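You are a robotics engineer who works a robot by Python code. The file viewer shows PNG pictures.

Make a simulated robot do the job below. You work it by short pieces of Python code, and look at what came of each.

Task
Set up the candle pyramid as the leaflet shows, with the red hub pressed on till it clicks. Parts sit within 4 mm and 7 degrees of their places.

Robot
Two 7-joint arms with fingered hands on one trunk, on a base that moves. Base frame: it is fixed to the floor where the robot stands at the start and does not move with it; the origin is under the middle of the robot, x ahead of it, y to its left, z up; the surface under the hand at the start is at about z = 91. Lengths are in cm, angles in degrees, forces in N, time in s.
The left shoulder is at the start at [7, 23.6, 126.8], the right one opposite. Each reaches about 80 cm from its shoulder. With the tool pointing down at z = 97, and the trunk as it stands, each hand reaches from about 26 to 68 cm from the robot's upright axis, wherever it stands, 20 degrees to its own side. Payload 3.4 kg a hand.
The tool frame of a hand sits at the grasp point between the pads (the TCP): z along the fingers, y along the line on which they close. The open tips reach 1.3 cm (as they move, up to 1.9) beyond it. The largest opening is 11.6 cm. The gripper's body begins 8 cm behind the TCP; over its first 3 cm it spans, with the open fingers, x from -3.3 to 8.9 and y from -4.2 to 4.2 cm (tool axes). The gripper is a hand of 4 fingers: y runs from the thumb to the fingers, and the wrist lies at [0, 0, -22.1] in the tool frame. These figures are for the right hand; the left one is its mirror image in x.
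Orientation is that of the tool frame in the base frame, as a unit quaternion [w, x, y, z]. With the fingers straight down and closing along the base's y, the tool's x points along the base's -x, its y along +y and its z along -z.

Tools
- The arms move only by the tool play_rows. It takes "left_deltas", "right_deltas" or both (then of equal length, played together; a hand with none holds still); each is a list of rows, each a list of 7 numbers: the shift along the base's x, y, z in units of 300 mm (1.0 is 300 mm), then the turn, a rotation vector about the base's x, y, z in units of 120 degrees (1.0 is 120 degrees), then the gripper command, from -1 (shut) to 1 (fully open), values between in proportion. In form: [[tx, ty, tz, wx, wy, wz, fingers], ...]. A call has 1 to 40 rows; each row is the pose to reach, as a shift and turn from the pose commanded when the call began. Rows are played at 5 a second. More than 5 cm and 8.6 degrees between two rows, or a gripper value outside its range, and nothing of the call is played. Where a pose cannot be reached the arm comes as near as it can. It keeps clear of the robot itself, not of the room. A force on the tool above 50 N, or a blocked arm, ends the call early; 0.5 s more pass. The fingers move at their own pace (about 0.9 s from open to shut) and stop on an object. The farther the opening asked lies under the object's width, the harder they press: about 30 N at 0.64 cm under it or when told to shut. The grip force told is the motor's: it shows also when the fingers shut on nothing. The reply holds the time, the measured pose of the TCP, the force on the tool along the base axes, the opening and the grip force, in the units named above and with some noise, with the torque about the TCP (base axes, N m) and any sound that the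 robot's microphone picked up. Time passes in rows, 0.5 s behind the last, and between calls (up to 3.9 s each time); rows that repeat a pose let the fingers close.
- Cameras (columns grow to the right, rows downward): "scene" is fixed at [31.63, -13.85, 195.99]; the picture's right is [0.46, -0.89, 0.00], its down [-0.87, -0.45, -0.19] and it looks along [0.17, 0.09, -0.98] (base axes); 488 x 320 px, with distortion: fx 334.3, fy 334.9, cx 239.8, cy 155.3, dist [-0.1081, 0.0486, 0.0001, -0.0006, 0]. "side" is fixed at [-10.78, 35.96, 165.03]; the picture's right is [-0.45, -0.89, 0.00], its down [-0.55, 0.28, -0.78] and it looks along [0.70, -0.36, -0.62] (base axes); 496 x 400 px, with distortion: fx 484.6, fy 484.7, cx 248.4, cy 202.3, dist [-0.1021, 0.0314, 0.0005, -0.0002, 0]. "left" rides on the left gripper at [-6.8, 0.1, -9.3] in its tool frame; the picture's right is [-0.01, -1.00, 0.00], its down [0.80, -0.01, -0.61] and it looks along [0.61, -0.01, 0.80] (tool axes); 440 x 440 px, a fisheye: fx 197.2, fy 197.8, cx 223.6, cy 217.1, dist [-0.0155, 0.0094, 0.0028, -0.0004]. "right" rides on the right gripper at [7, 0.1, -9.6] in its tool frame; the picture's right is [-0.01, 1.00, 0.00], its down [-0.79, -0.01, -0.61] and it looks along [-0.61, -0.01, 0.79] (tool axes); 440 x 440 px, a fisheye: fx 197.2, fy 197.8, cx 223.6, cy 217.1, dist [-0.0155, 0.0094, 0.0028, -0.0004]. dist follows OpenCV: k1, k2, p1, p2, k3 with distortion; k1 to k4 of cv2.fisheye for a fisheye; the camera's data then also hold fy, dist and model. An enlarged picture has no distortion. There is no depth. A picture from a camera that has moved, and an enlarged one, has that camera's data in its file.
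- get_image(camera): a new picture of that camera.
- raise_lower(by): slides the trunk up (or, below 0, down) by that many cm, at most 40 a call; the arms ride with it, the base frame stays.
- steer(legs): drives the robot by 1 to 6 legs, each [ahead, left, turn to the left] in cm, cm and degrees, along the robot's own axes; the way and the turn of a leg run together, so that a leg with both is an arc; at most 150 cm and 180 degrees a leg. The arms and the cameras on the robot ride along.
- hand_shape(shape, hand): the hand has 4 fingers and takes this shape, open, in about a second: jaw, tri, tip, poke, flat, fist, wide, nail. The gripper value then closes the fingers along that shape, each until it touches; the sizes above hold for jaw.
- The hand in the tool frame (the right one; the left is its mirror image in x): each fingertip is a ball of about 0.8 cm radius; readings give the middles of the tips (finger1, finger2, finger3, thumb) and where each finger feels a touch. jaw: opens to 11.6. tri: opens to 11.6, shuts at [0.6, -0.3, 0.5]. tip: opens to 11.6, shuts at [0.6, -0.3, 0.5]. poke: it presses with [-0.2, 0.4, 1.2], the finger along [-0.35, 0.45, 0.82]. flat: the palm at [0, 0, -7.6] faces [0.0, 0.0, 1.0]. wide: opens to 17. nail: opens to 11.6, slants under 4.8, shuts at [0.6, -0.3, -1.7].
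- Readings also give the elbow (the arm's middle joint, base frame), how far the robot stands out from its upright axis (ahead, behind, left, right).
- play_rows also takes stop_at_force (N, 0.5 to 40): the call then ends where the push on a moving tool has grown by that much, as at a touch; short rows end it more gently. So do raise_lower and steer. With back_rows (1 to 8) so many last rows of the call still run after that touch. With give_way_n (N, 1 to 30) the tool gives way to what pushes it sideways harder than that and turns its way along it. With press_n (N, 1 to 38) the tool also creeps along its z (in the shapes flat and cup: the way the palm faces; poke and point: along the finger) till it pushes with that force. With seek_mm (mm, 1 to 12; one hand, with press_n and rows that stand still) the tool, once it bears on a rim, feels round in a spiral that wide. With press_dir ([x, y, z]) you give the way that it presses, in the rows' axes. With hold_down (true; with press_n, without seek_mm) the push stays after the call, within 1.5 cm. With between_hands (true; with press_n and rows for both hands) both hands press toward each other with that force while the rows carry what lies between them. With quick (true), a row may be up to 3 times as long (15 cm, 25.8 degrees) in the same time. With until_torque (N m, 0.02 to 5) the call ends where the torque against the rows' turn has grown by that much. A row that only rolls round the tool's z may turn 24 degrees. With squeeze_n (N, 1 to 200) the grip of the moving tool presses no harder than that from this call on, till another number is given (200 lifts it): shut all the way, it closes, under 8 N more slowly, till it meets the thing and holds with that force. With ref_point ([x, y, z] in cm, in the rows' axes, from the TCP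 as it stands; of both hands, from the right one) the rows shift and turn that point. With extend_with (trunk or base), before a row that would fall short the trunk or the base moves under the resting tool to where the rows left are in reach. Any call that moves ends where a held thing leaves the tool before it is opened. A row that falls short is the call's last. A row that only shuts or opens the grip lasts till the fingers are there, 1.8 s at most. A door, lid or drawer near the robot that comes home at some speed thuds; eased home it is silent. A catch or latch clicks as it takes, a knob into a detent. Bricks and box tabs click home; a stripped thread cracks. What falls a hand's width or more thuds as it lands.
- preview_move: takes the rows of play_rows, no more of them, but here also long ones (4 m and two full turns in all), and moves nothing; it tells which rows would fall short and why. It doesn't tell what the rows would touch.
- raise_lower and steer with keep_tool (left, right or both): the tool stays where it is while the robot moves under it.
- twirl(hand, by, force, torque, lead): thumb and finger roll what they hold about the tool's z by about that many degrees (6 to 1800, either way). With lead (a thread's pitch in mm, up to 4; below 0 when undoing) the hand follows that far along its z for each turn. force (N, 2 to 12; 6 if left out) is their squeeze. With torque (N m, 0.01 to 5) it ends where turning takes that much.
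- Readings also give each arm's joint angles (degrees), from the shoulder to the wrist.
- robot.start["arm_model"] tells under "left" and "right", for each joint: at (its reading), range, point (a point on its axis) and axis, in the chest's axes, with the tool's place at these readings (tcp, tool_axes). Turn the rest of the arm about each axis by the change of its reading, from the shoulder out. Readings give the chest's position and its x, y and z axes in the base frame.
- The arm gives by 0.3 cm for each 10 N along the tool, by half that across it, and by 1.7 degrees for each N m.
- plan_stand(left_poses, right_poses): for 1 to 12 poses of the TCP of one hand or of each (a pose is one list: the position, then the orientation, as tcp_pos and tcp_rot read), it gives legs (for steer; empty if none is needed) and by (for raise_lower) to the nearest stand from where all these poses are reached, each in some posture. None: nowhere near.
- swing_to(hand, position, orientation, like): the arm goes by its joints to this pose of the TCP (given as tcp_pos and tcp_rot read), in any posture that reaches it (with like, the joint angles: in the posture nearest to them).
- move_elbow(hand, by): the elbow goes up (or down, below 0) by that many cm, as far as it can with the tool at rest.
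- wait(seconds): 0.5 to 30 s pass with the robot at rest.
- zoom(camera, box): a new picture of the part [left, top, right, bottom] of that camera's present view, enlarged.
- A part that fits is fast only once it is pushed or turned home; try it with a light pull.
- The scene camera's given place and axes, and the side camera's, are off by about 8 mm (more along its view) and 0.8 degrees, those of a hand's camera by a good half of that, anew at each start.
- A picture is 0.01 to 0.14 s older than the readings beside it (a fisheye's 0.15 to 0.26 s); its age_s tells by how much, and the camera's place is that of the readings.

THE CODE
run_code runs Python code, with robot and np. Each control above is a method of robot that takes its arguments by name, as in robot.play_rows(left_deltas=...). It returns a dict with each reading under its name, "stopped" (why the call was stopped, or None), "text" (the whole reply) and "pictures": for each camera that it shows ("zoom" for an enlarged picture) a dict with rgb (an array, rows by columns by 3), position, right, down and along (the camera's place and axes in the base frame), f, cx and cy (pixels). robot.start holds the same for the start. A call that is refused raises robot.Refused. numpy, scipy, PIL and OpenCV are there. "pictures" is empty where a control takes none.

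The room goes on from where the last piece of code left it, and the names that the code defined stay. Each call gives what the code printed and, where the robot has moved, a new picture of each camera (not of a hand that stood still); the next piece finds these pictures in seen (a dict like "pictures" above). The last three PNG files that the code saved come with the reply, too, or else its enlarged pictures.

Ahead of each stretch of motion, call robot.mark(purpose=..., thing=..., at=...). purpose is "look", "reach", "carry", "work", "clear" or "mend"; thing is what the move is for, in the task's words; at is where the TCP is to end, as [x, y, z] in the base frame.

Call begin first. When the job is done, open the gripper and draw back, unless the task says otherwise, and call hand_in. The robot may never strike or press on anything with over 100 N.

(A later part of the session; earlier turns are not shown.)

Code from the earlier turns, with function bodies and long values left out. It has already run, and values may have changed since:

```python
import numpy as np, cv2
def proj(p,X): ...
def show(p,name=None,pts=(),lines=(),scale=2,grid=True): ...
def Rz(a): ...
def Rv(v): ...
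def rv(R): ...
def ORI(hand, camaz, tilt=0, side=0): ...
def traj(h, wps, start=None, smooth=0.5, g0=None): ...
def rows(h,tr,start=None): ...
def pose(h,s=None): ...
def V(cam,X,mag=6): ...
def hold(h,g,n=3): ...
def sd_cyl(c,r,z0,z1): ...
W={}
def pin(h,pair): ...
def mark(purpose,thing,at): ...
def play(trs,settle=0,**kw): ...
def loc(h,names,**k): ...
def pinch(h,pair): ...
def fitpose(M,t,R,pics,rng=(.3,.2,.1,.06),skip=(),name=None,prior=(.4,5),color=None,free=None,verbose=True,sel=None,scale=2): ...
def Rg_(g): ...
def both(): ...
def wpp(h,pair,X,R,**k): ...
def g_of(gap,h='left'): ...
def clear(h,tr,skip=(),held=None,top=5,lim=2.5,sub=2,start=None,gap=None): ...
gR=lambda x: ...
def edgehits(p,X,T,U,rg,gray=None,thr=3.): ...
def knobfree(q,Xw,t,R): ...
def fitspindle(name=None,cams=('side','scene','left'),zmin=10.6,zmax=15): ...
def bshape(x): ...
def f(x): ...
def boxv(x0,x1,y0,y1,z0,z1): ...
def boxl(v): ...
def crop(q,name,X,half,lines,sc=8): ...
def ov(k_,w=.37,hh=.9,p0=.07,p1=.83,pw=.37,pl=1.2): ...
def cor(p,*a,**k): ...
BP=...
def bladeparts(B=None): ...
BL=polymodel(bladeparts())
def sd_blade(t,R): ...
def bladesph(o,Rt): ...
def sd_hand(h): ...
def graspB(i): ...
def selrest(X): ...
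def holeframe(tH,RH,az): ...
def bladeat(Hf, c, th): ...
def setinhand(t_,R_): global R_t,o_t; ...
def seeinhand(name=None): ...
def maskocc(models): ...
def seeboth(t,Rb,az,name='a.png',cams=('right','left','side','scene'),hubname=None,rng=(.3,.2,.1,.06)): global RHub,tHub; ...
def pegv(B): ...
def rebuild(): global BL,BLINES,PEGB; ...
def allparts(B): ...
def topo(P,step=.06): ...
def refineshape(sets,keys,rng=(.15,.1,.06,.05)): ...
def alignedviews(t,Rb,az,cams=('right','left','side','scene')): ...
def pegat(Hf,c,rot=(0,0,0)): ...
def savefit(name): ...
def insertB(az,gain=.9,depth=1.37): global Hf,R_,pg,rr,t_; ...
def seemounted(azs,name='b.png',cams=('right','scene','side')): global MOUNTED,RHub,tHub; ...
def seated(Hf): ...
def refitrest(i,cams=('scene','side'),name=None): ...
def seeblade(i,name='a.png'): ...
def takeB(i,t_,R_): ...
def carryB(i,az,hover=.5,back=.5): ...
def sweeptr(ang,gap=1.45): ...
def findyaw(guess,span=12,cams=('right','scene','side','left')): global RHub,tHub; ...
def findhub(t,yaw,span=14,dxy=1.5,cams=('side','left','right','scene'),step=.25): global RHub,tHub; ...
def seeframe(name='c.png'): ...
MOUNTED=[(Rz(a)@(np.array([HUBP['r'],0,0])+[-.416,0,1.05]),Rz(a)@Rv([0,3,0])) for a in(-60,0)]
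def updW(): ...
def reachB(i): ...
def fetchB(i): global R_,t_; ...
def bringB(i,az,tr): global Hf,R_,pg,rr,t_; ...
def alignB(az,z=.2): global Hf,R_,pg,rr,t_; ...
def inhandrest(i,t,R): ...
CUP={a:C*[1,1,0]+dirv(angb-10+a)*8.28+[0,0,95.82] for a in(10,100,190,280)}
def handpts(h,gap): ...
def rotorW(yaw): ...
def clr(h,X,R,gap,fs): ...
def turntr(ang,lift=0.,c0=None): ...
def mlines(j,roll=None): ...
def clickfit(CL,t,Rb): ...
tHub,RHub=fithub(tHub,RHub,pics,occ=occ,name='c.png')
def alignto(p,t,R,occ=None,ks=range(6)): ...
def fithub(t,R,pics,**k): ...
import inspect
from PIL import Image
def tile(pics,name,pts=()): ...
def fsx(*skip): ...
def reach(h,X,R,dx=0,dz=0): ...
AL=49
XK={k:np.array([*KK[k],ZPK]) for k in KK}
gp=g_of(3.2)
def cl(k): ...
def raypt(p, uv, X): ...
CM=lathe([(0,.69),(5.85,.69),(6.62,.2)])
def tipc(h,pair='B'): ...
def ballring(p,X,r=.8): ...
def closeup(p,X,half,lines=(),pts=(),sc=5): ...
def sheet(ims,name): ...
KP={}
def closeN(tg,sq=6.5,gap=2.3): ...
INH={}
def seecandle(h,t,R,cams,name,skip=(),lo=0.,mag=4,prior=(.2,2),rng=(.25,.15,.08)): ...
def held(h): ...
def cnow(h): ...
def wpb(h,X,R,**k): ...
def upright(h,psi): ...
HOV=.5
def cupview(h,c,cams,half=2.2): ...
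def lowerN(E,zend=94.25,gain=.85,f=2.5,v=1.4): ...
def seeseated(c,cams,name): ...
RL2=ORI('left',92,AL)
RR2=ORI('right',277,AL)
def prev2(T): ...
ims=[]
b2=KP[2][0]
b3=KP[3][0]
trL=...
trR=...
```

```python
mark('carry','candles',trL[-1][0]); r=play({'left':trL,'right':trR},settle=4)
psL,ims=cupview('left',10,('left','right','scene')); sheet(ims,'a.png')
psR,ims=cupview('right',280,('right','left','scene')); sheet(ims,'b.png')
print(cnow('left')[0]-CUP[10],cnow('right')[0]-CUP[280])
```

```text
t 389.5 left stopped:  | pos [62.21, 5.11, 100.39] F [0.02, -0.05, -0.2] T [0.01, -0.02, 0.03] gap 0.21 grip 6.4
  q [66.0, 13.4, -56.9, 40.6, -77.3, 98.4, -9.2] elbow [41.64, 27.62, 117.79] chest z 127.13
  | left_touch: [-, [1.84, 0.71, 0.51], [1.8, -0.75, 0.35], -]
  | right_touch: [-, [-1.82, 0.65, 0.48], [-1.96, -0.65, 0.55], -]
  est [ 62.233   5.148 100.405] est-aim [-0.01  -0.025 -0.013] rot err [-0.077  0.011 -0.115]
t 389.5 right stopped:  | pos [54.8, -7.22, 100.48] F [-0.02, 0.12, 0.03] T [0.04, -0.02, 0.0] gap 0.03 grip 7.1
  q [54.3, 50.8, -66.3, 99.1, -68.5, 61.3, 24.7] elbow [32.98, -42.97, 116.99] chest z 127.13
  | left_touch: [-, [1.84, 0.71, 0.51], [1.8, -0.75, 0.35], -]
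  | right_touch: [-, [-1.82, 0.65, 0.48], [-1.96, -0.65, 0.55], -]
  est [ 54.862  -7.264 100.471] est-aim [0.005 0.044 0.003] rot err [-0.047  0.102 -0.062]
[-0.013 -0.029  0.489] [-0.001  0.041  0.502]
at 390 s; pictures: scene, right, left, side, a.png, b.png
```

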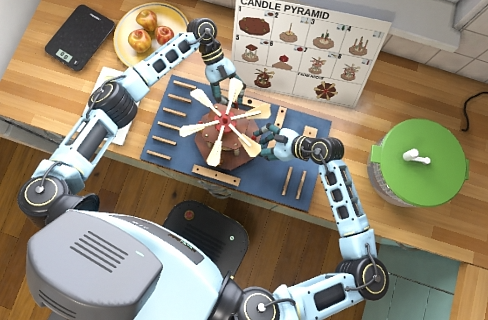

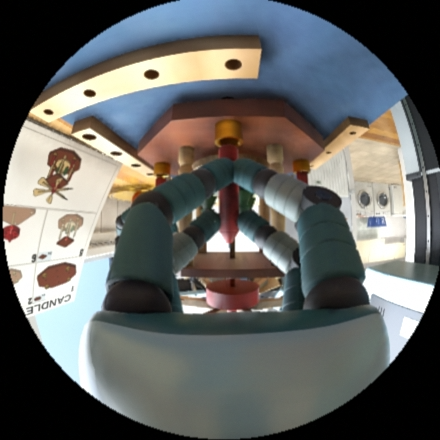

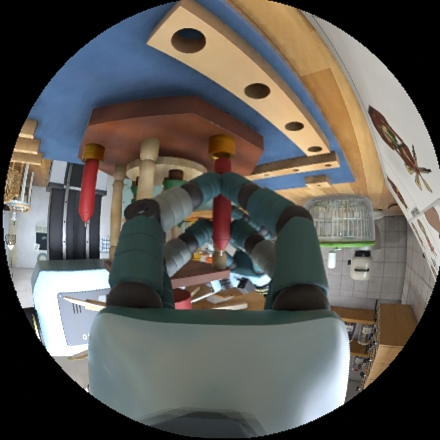

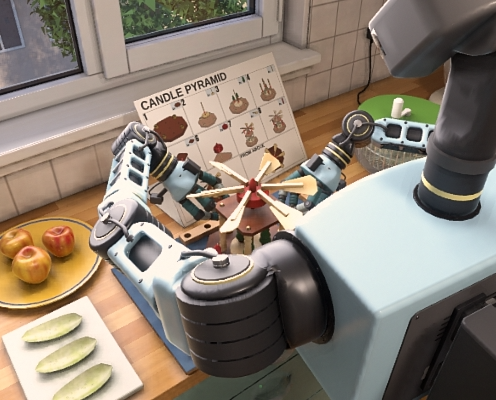

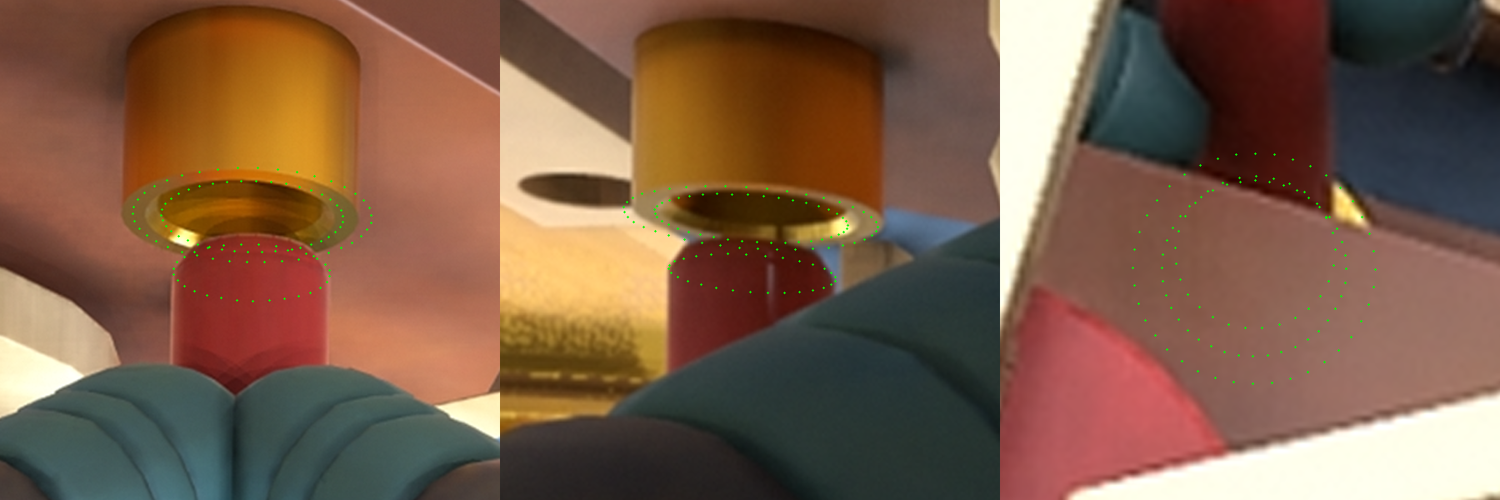

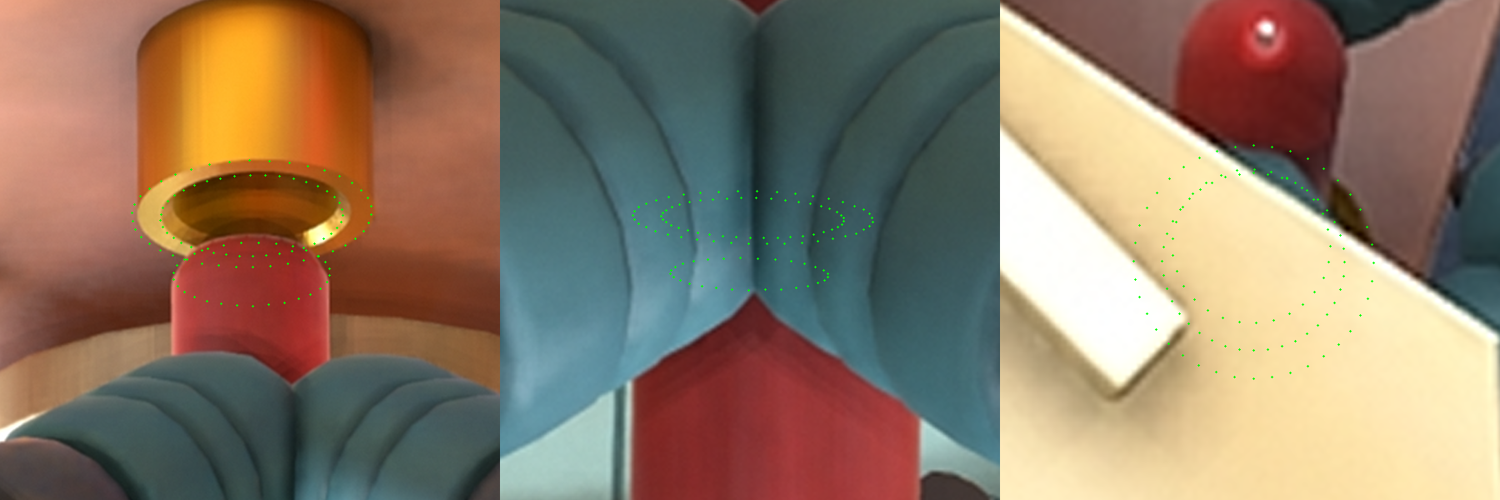

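```python
keep=dict(INH)
try: loc('right',['q1','q2','q3','q4'])
except Exception as e: print('loc',e)
tR,_=seecandle('right',*cnow('right'),('right','scene'),'b4.png',['cup280'],0.3); print(tR-CUP[280])
tL,_=seecandle('left',*cnow('left'),('left','scene','right'),'b1.png',['cup10'],0.3); print(tL-CUP[10])
```

```text
pnp right 4 [ 0.043 -0.069 -0.003 -0.036 -0.04  -0.051] max res 0.3
  located [ 54.905  -7.333 100.468] -aim [ 0.048 -0.025 -0.   ] [-0.084  0.062 -0.113]
fit [54.729 -5.603 96.317] axis [0.    0.003 1.   ] tilt 0.2 n [108, 34] med [0.004, 0.006]
right bottom [54.729 -5.603 96.317] tilt [-0.189  0.006] pinch at 5.28 off axis [-0.013 -0.185  0.001]
[0.034 0.144 0.497]
fit [61.383  3.873 96.309] axis [ 0.004 -0.005  1.   ] tilt 0.4 n [113, 27] med [0.007, 0.004]
left bottom [61.383  3.873 96.309] tilt [0.225 0.334] pinch at 5.2 off axis [-0.035 -0.033 -0.   ]
[-0.011  0.016  0.489]
at 390 s; pictures: b4.png, b1.png
```

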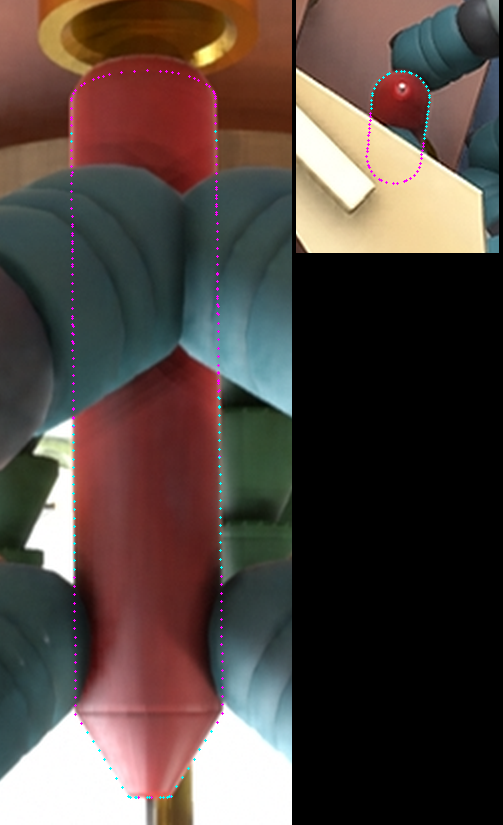

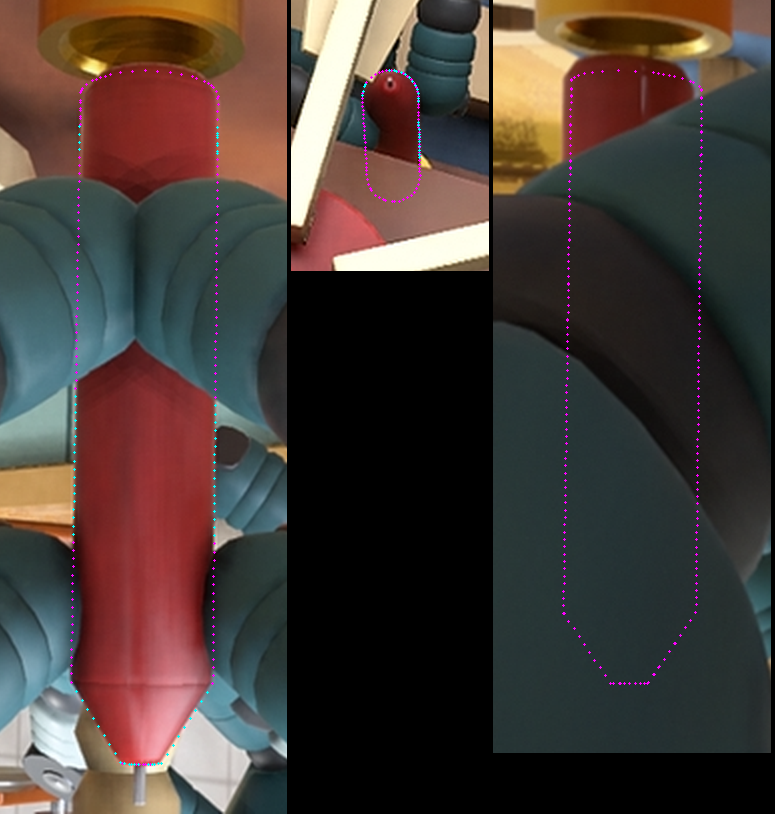

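```python
INH.update(keep)
mark('carry','candles',pose('left')[0]-[0,0,1.9])
r=lowerN({'left':[.05,-.06],'right':[.035,.09]})
psL,ims=cupview('left',10,('left','right'),3.); psR,ims2=cupview('right',280,('right',),3.); sheet(ims+ims2,'a.png')
```

```text
t 392.2 left stopped: stopped in row 11 (left hand): the force on the tool changed by as much as was asked; the  | pos [62.1, 5.21, 98.47] F [-0.1, 0.1, 1.1] T [-0.03, 0.04, -0.03] gap 0.21 grip 6.0
  q [65.3, 12.1, -57.5, 37.5, -77.8, 97.5, -12.0] elbow [41.95, 26.75, 117.07] chest z 127.12
  | left_touch: [-, [1.93, 0.76, 0.5], [1.8, -0.74, 0.4], -]
  | right_touch: [-, [-1.89, 0.73, 0.52], [-1.92, -0.65, 0.53], -]
  est [62.15   5.14  98.552] est-aim [-0.041 -0.059  0.206] rot err [ 0.001  0.037 -0.023]
t 392.2 right stopped: stopped in row 11 (left hand): the force on the tool changed by as much as was asked; the  | pos [54.9, -7.3, 98.7] F [-0.4, 0.3, 1.5] T [0.01, 0.0, 0.0] gap 0.03 grip 6.3
  q [52.7, 50.2, -66.8, 97.5, -68.8, 60.3, 22.5] elbow [32.63, -42.89, 116.38] chest z 127.12
  | left_touch: [-, [1.93, 0.76, 0.5], [1.8, -0.74, 0.4], -]
  | right_touch: [-, [-1.89, 0.73, 0.52], [-1.92, -0.65, 0.53], -]
  est [54.93  -7.276 98.744] est-aim [0.056 0.134 0.344] rot err [ 0.121 -0.027  0.034]
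left foot [61.294  3.821 94.457]
right foot [54.767 -5.712 94.597]
at 392 s; pictures: scene, right, left, side, a.png
```

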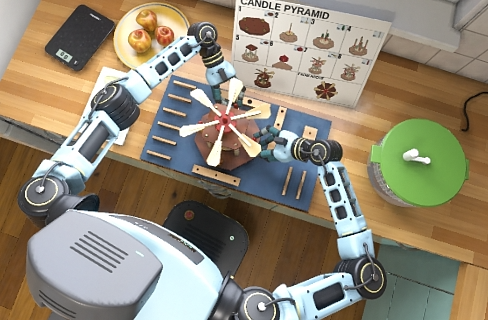

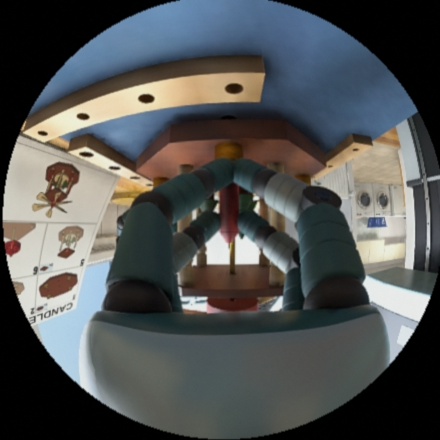

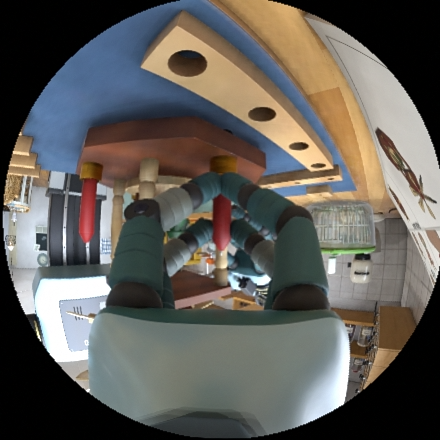

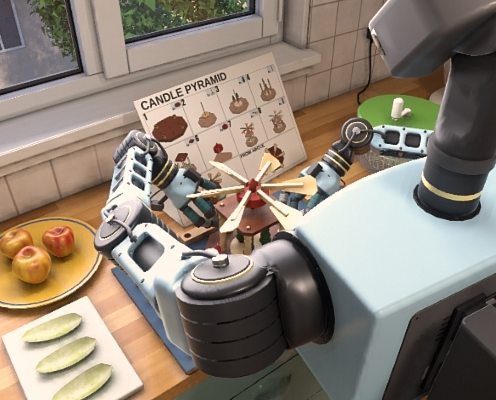

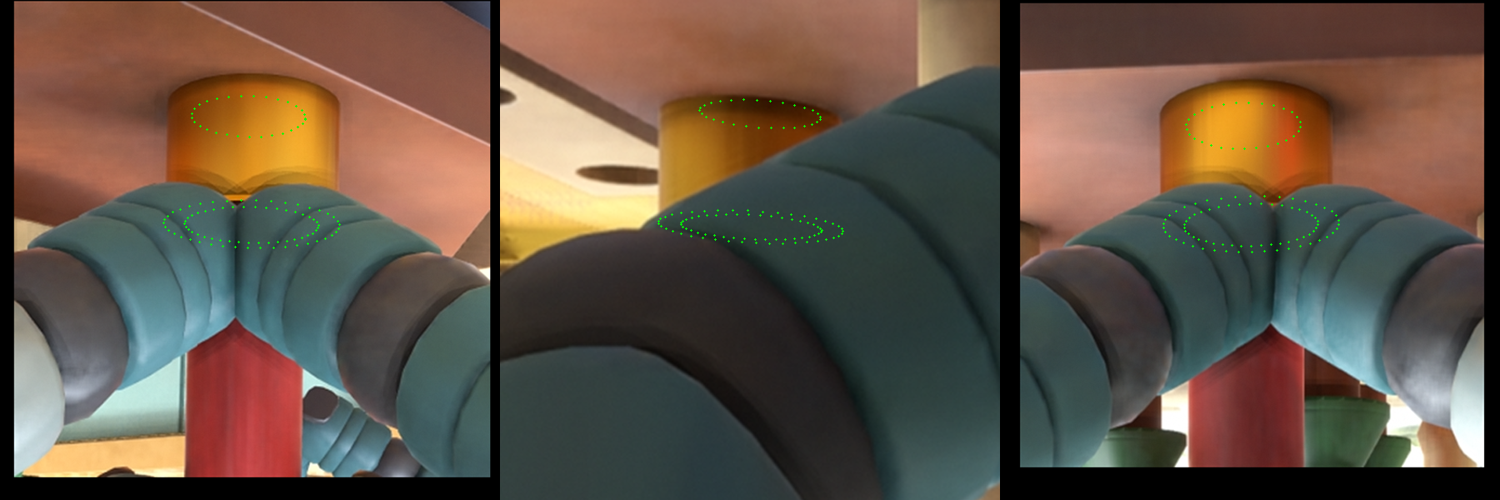

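```python
W['C10']=sd_cyl(CUP[10][:2],.7,94.4,101.3); W['C280']=sd_cyl(CUP[280][:2],.7,94.4,101.3)
bl=pinch('left','B'); br=pinch('right','B'); g27=g_of(2.7)
d=lambda a:np.array([np.cos(np.radians(a)),np.sin(np.radians(a)),0])
trL=hold('left',g27,3)+traj('left',[wpp('left','B',bl+2.4*d(58),ORI('left',61,AL),v=5),wpp('left','B',[64.5,11.5,100.5],ORI('left',84,AL),v=8),wpp('left','B',[61,20,104],ORI('left',96,AL),v=12),wpp('left','B',[54,27,112],ORI('left',100,45),g=1,v=13)],g0=g27)
trR=hold('right',g27,3)+traj('right',[wpp('right','B',br+3*d(277),pose('right')[1],v=5),wpp('right','B',[54,-15,103],ORI('right',272,AL),v=8),wpp('right','B',[51,-21,112],ORI('right',262,42),g=1,v=9)],g0=g27)
for h,tr in (('left',trL),('right',trR)): clear(h,tr[2:],top=9,start=pose(h),lim=4)
prev2({'left':trL,'right':trR})
```

```text
clearance (19 rows): B/C10 0.6@1, B/Pfl 1.0@0, A/cup10 1.5@0, A/base 1.6@2, A/C10 1.6@0, B/plate 2.2@0, B/T30 2.4@0, A/krack 2.6@2, A/Pfl 2.6@0
clearance (18 rows): B/C280 0.6@1, A/cup280 1.6@0, A/C280 1.7@0, A/base 2.0@0, A/prack 2.8@3, B/Pnr 2.9@0, B/Pfr 3.0@0, B/cup280 3.3@1, B/T270 3.9@0
every row is in reach
left fingertips at the last pose, as now bent (base frame): [[53.0, 29.6, 109.4], [52.8, 26.9, 112.1], [55.3, 27.3, 112.1], [54.0, 29.8, 109.4]]
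right fingertips at the last pose, as now bent (base frame): [[49.8, -23.8, 109.4], [49.7, -20.9, 111.9], [52.2, -21.3, 112.0], [50.9, -24.0, 109.4]]
at 392 s; pictures: scene, side
```

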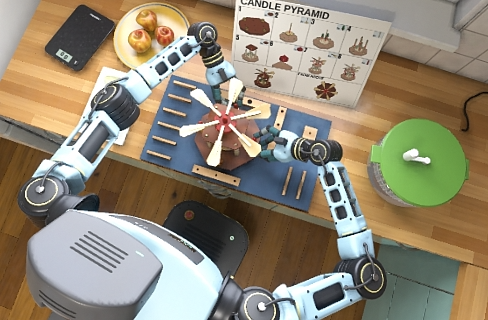

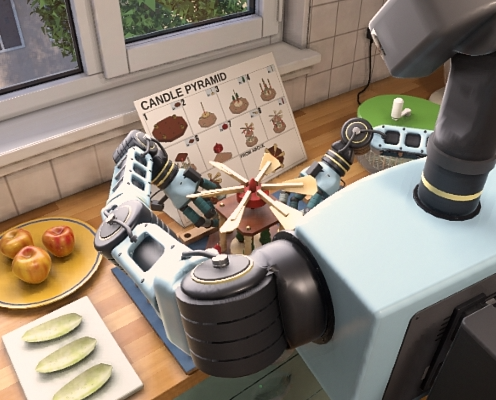

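```python
trL=hold('left',g27,3)+traj('left',[wpp('left','B',bl+2.4*d(58),ORI('left',61,AL),v=5),wpp('left','B',[64.5,11.5,100.5],ORI('left',84,AL),v=8),wpp('left','B',[60.5,19.5,104.5],ORI('left',96,AL),v=12),wpp('left','B',[54,27,112],ORI('left',100,45),g=1,v=13)],g0=g27)
clear('left',trL[9:],top=6,start=trL[8][:2],lim=5)
mark('clear','candles',trL[-1][0]); r=play({'left':trL,'right':trR},settle=2)
print(r.get('heard'))
pL=V('left',np.array([53.2,2.4,103]),3.6); pR=V('right',np.array([53.2,2.4,103]),3.6)
Image.fromarray(np.hstack([cv2.resize(p['rgb'][::-1,::-1],(900,900),interpolation=cv2.INTER_CUBIC) for p in (pL,pR)])).save('a.png')
pS=V('scene',np.array([53.2,2.4,103]),4.5); show(pS,'b.png',grid=False)
pD=V('side',np.array([53.2,2.4,106]),3.5); show(pD,'c.png',grid=False)
```

```text
clearance (12 rows): A/krack 3.3@0, A/base 4.4@0, cam/fruit 4.5@1, A/mat 4.5@0, B/Pfl 4.5@0, A/leaflet 4.7@0
t 398.1 left stopped:  | pos [53.74, 28.79, 111.03] F [-0.02, 0.0, 0.02] T [0.0, 0.0, -0.02] gap 11.59 grip 0.1
  q [36.4, 83.5, -33.8, 104.0, -53.6, 73.8, 22.5] elbow [21.24, 50.34, 124.84] chest z 127.14
  est [ 53.759  28.737 111.018] est-aim [0.048 0.101 0.015] rot err [-0.088 -0.186 -0.255]
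t 398.1 right stopped:  | pos [50.67, -22.82, 110.91] F [0.38, -0.1, -0.41] T [0.0, -0.01, -0.02] gap 11.58 grip 0.1
  q [55.6, 86.3, -54.0, 118.1, -56.8, 66.7, 32.6] elbow [21.2, -50.68, 126.22] chest z 127.14
  est [ 50.718 -22.748 111.015] est-aim [-0.044 -0.053 -0.076] rot err [ 0.07  -0.077 -0.07 ]
None
at 398 s; pictures: scene, right, left, side, a.png, b.png, c.png
```

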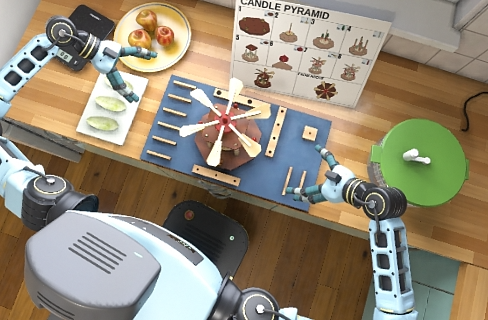

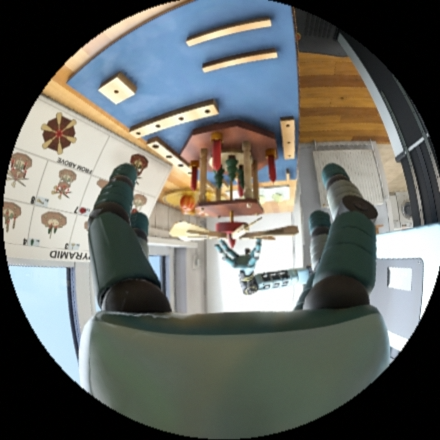

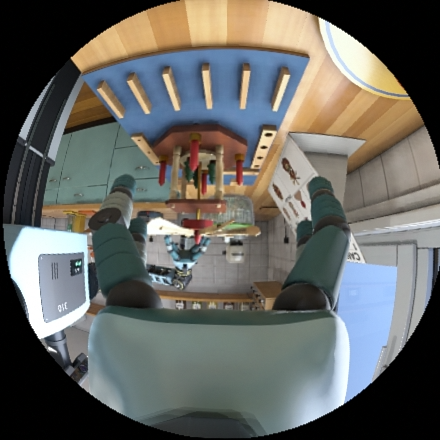

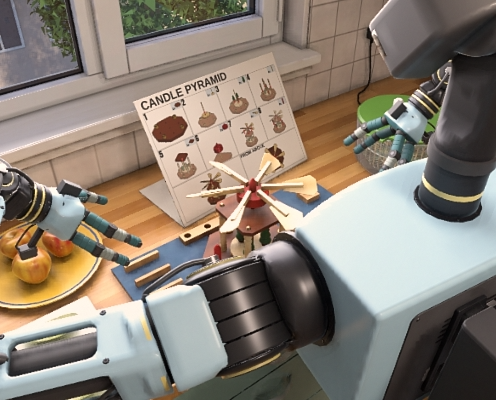

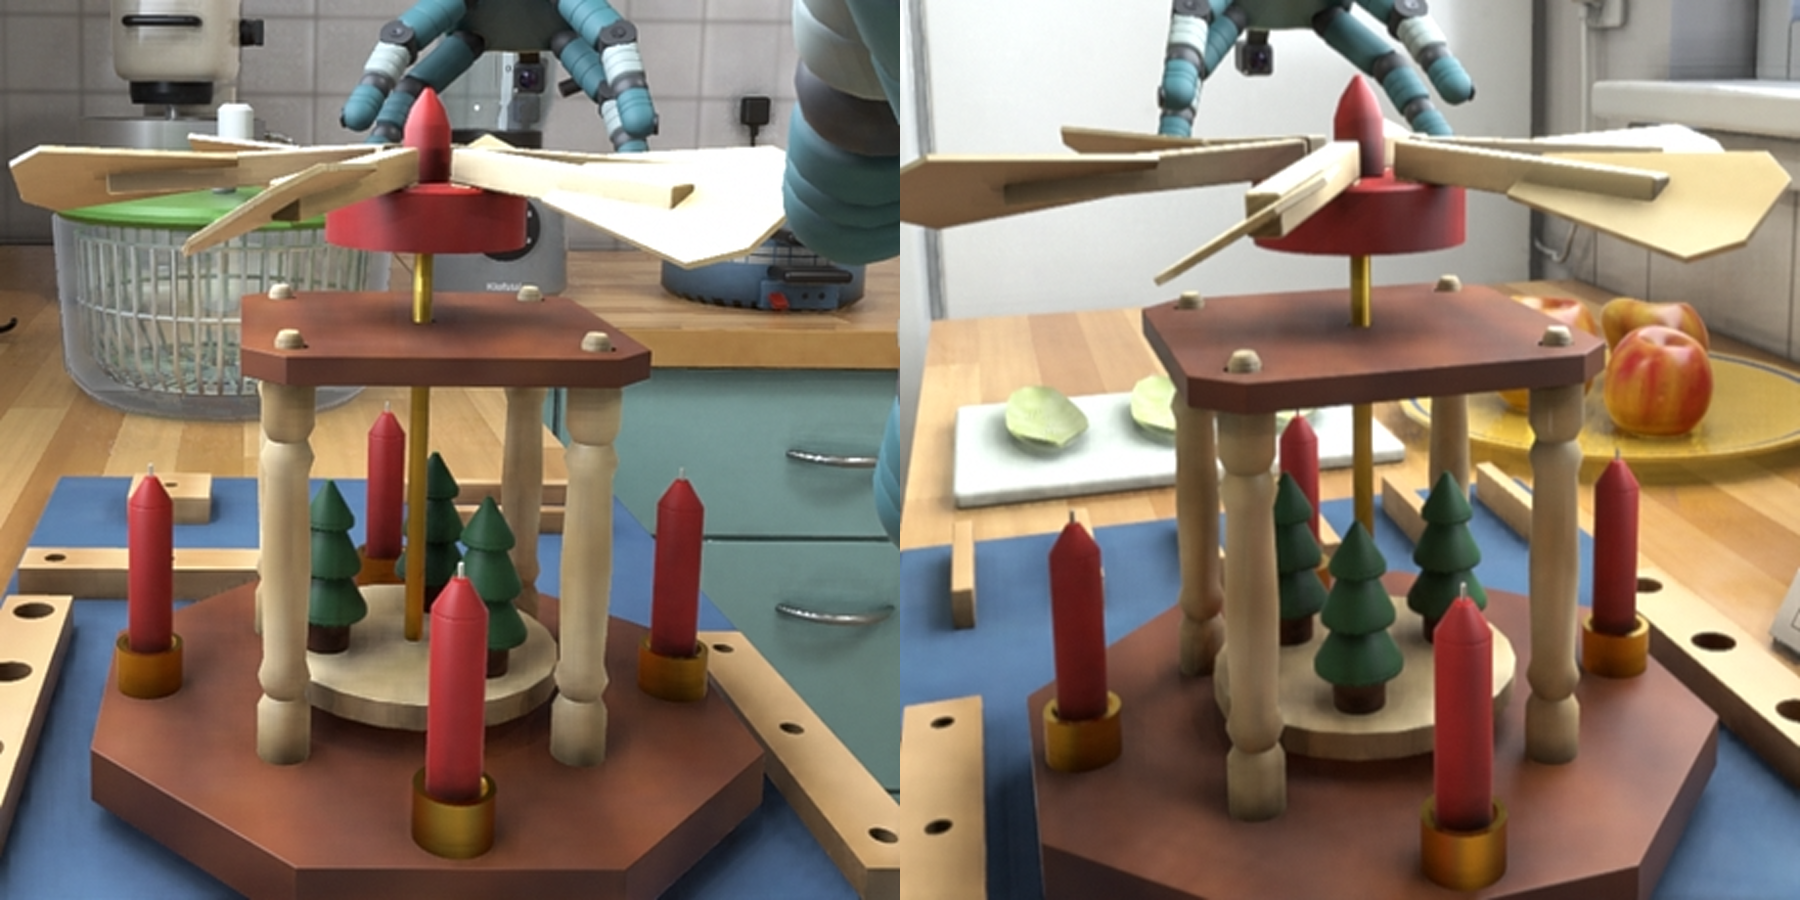

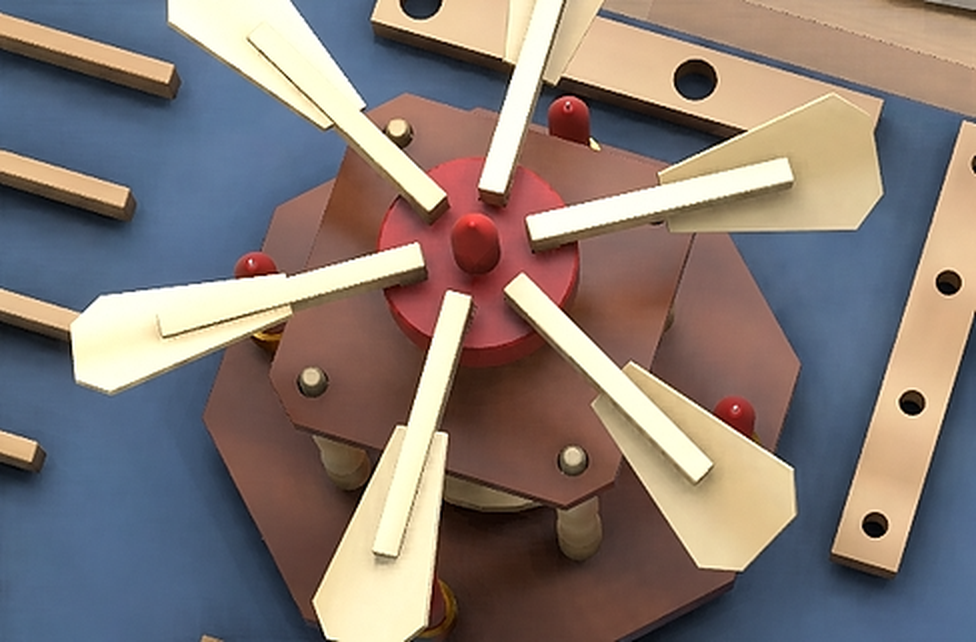

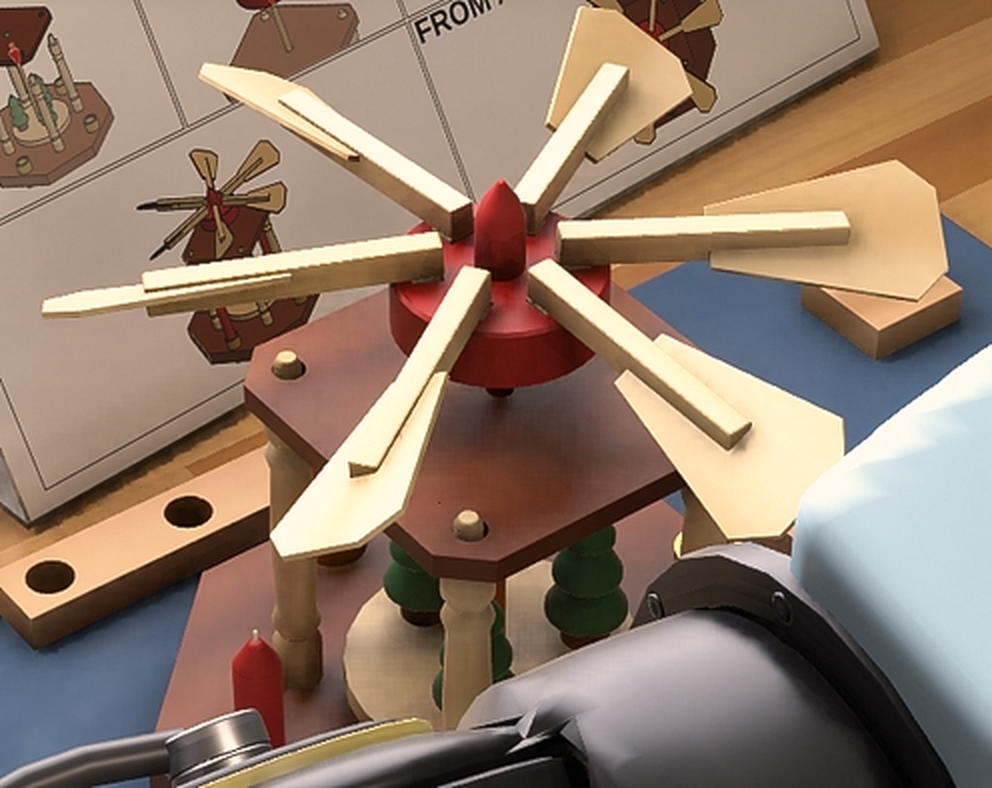

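```python
W.pop('rhand',None)
try: both()
except Exception as e: print('both',e)
for c in (10,100,190,280):
    t=np.array([*CUP[c][:2],94.45]); pics=[V(cm,t+[0,0,3.5],6) for cm in ('left','right','scene')]
    t_,R_=fitpose(CM,t,np.eye(3),pics,rng=(.3,.2,.1,.08),skip=['C%d'%c],name=None,prior=(.2,4),sel=lambda X:X[:,2]>1.7)
    print('cup',c,'foot - cup',t_-[*CUP[c][:2],94.36])
try: print(seeframe('a.png'))
except Exception as e: print('frame',e)
seemounted(range(6),'b.png',cams=('left','right','scene','side'))
print(robot.start['pictures'].keys())
Image.fromarray(np.hstack([cv2.resize(robot.start['pictures']['scene']['rgb'],None,fx=2,fy=2,interpolation=cv2.INTER_CUBIC),cv2.resize(robot.get_image(camera='scene')['pictures']['scene']['rgb'],None,fx=2,fy=2,interpolation=cv2.INTER_CUBIC)])).save('c.png')
```

```text
pnp right 8 [-0.005 -0.056  0.04   0.055 -0.012 -0.   ] max res 0.5
  located [ 50.713 -22.804 111.055] -aim [-0.049 -0.109 -0.037] [ 0.125 -0.089 -0.07 ]
pnp left 4 [-0.044  0.082  0.036 -0.081  0.05  -0.055] max res 0.6
  located [ 53.715  28.82  111.055] -aim [0.004 0.183 0.052] [-0.17  -0.136 -0.309]
fit [61.353  3.828 94.549] axis [0.001 0.007 1.   ] tilt 0.4 n [132, 125, 35] med [0.005, 0.01, 0.012]
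cup 10 foot - cup [-0.041 -0.029  0.189]
fit [51.757 10.475 94.54 ] axis [0.003 0.012 1.   ] tilt 0.7 n [150, 73, 22] med [0.009, 0.011, 0.011]
cup 100 foot - cup [-0.034 -0.082  0.18 ]
fit [45.089  1.027 94.519] axis [ 0.    -0.006  1.   ] tilt 0.4 n [118, 132, 1] med [0.01, 0.005, 0.026]
cup 190 foot - cup [-0.002  0.074  0.159]
fit [54.657 -6.074 94.543] axis [0.005 0.06  0.998] tilt 3.4 n [80, 159, 26] med [0.011, 0.007, 0.013]
cup 280 foot - cup [-0.038 -0.328  0.183]
fit [ 53.162   2.368 106.145] axis [0.002 0.001 1.   ] tilt 0.1 n [223, 252, 232] med [0.008, 0.012, 0.013]
plate off [-0.081 -0.037 -0.005] [-0.034  0.099  0.098]
None
blade 0 az 72.4 top end in hole frame [-0.362 -0.053  1.047] rot [ 5.983  3.615 -1.206]
blade 1 az 132.4 top end in hole frame [-0.349 -0.097  0.982] rot [ 5.143  2.852 -0.746]
blade 2 az -167.6 top end in hole frame [-0.398 -0.047  1.052] rot [ 2.024  3.655 -0.481]
blade 3 az -107.6 top end in hole frame [-0.397 -0.044  1.044] rot [ 1.139  3.494 -0.288]
blade 4 az -48.3 top end in hole frame [-0.388  0.025  1.067] rot [-1.48   3.544 -0.434]
blade 5 az 12.2 top end in hole frame [-0.34   0.008  1.094] rot [ 1.64   4.097 -0.717]
dict_keys(['scene', 'right', 'left', 'side'])
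at 398 s; pictures: a.png, b.png, c.png
```

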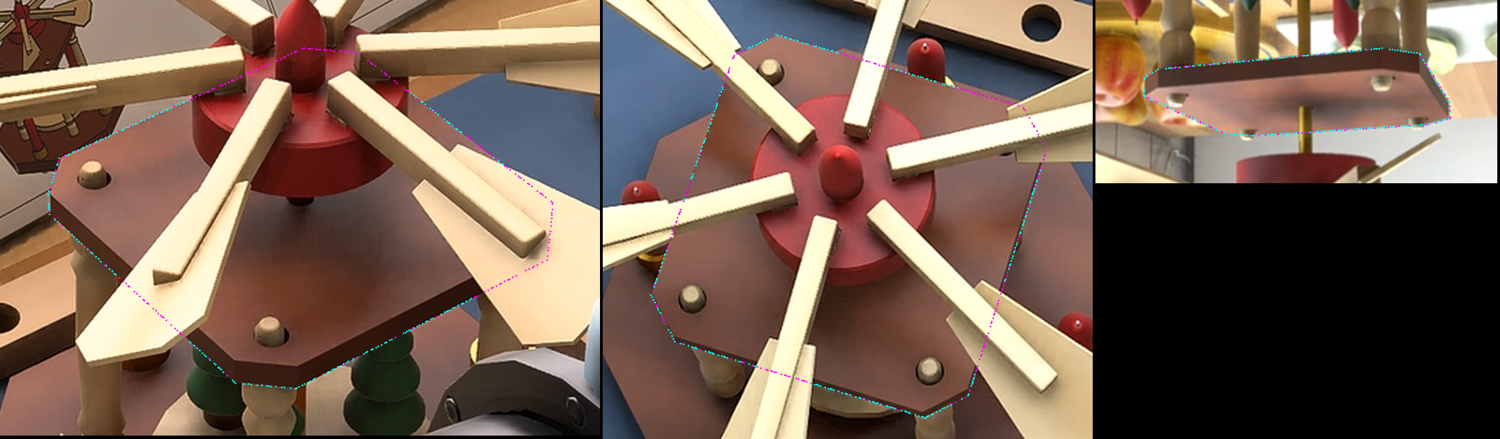

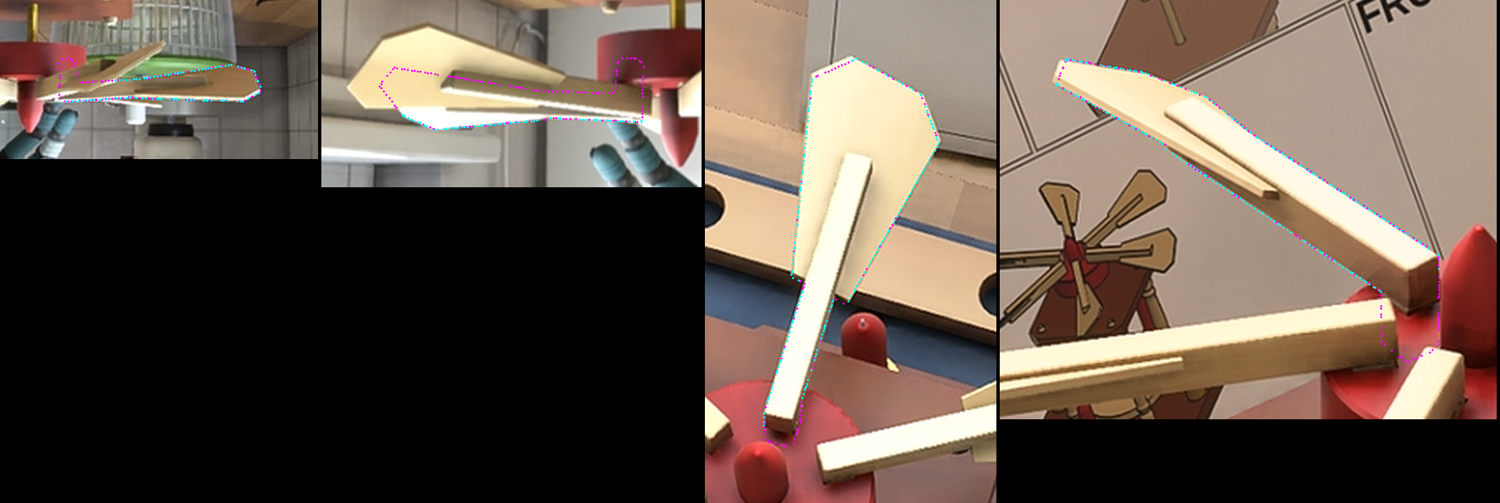

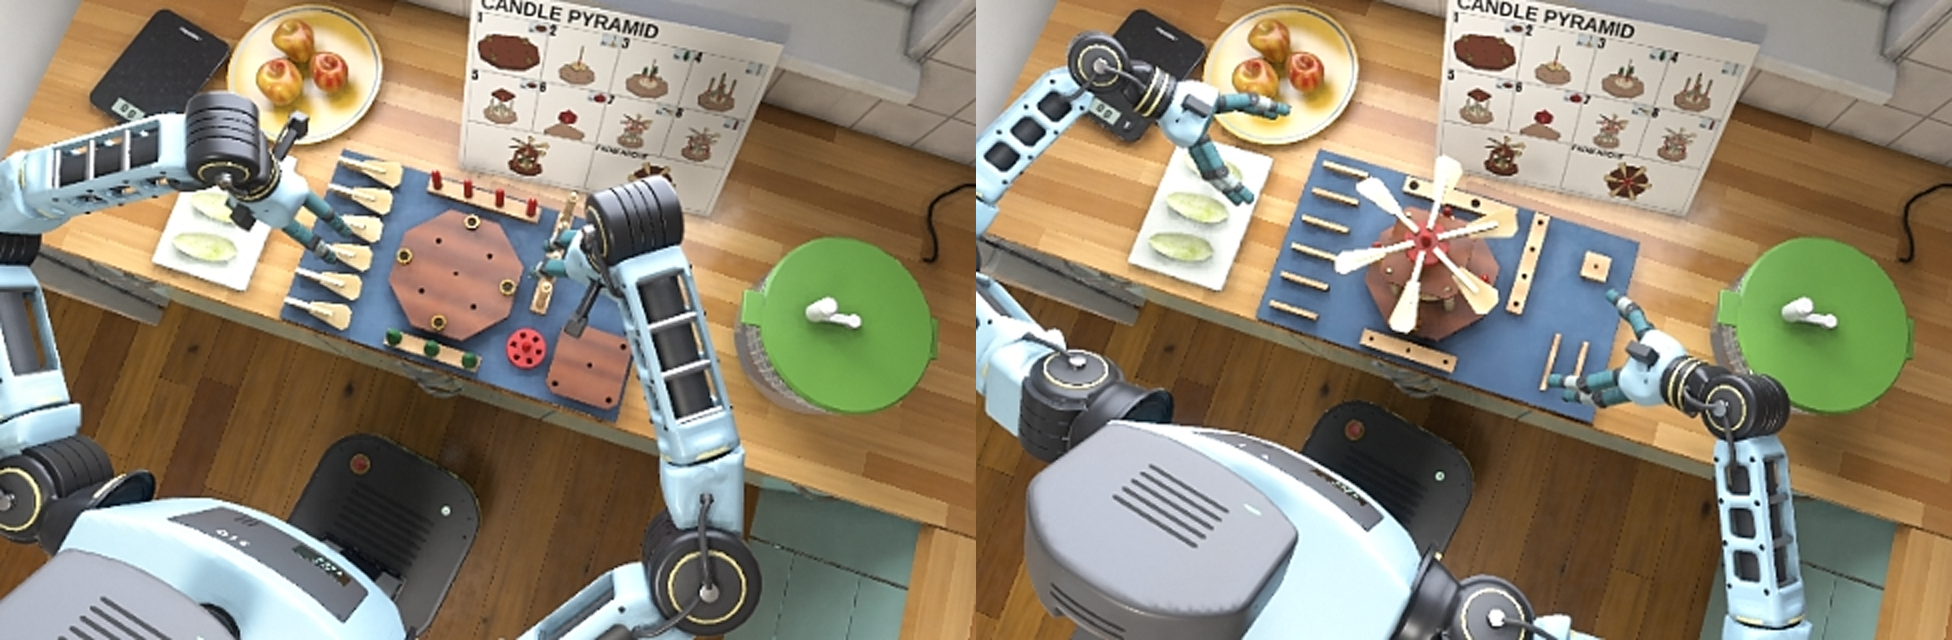

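```python
print(type(BL), BP if 'BP' in globals() else None)
def bpose(j): a,b=MOUNTED[j]; return tHub+RHub@a,RHub@b
out=[]
for j in (0,1):
    t,Rb=bpose(j); ims=[]
    for cm in ('left','scene','side'):
        X=t+Rb@[7.3,0,-.5]; p=V(cm,X,6); ims.append(closeup(p,X,4.6 if cm!='left' else 4.2))
    sheet(ims,'ab'[j]+'.png')
```

```text
<class 'dict'> {'s0': -0.02, 's1': 7.94, 'w': np.float64(0.3805304660360412), 'h': np.float64(0.9495658973311251), 'p0': np.float64(0.04173830028591284), 'p1': np.float64(0.8202570462635664), 'pw': np.float64(0.3966872941592204), 'pb': np.float64(2.2820730707758785), 'phi': np.float64(28.000536412200862), 'z0': np.float64(0.12603675739007827), 'th': np.float64(0.2573107970399279), 'r0': np.float64(4.043221633188687), 'u0': np.float64(0.8438482549735289), 'r1': np.float64(9.571441343140975), 'u1': np.float64(2.0198731353146524), 'r2': np.float64(10.652650358973183), 'u2': np.float64(1.051878320941873), 'cl': np.float64(0.2007942743286115), 'cw': np.float64(0.12883239522688114)}
at 398 s; pictures: a.png, b.png
```

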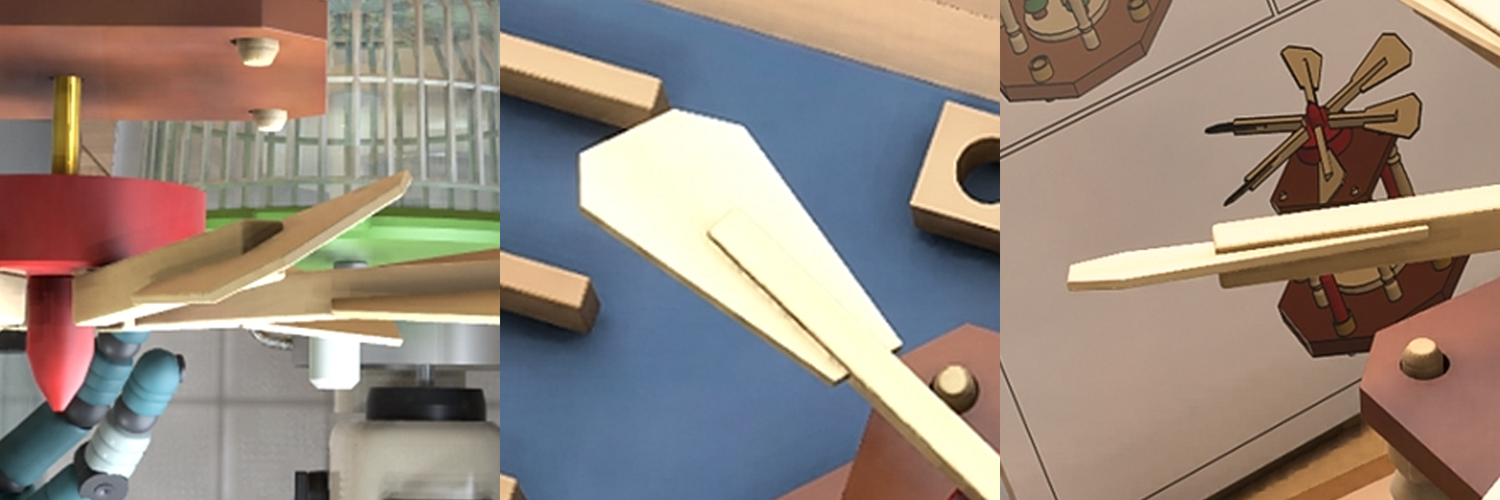

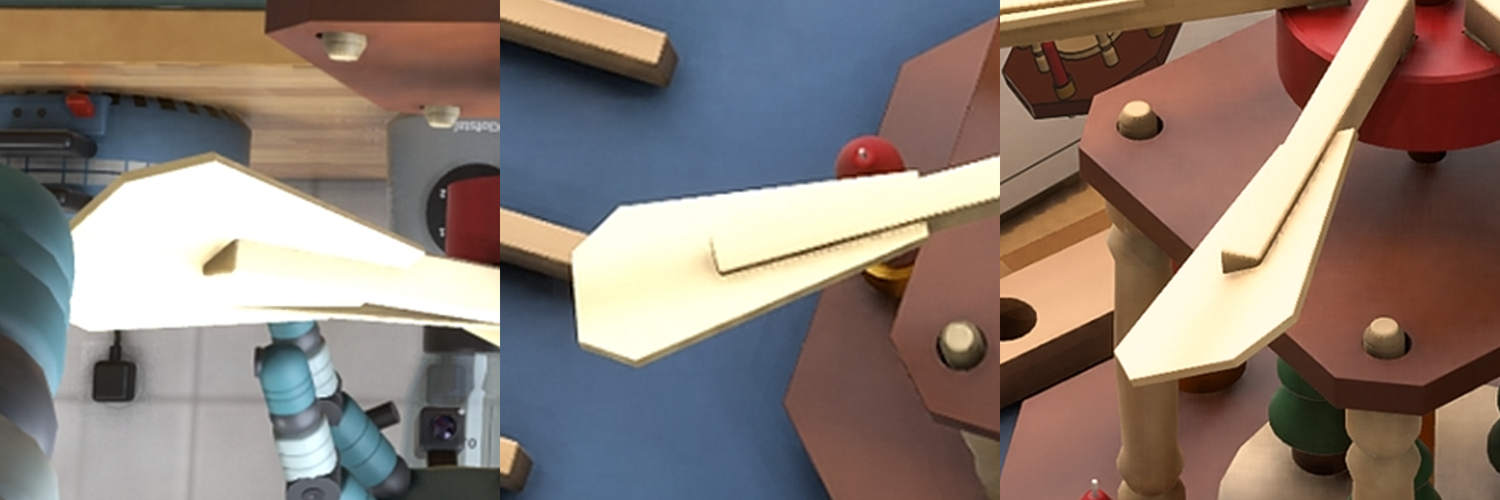

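```python
def endface(j,cm,x=7.94,half=1.0,n=600):
    t,Rb=bpose(j); az=np.degrees(np.arctan2(Rb[1,0],Rb[0,0])); R0=Rz(az)@Rv([0,np.degrees(-np.arcsin(Rb[2,0])),0]); c=t+Rb@[x,0,-.47]
    acc=0
    for k in range(4):
        p=V(cm,c,6); q=cor(p); s=np.linspace(-half,half,n); Y,Zz=np.meshgrid(s,-s)
        P=c+Y[...,None]*R0[:,1]+Zz[...,None]*R0[:,2]; uv=proj(q,P.reshape(-1,3)).reshape(n,n,2).astype(np.float32)
        acc=acc+cv2.remap(p['rgb'],uv[...,0],uv[...,1],cv2.INTER_CUBIC).astype(float)/4
    im=acc.astype(np.uint8).copy()
    for y in range(0,n,100): im[y,::6]=(0,255,255); im[::6,y]=(0,255,255)
    return im
sheet([endface(0,'left'),endface(3,'right'),endface(1,'left')],'a.png')
```

```text
at 398 s; pictures: a.png
```

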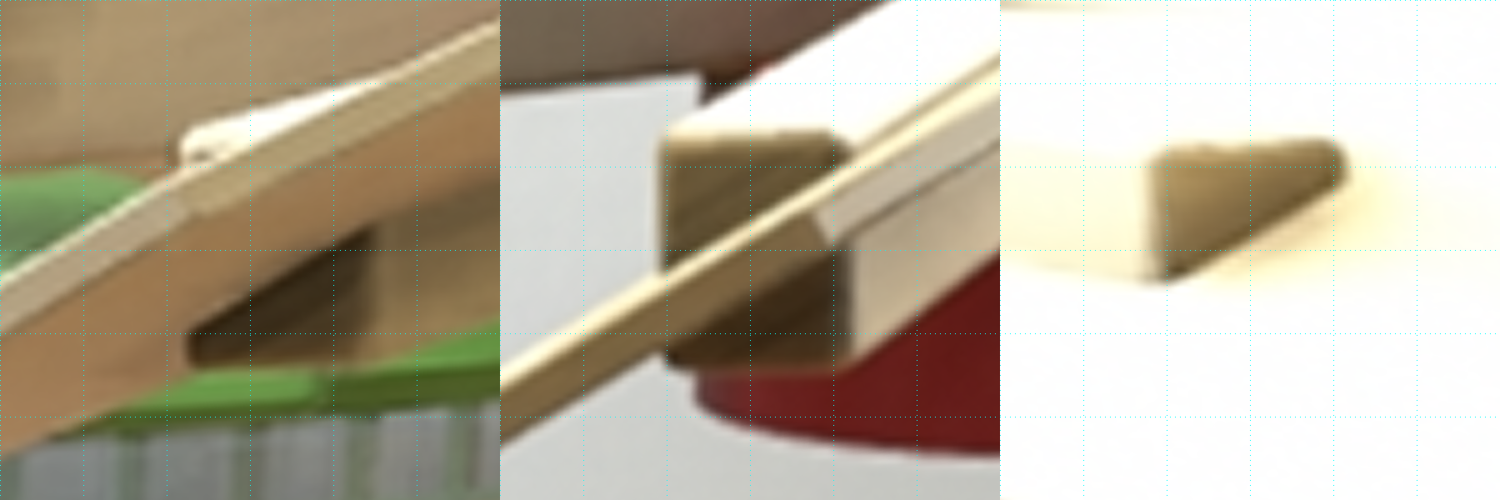

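Request:
hand_in()

```text
Handed in.
```

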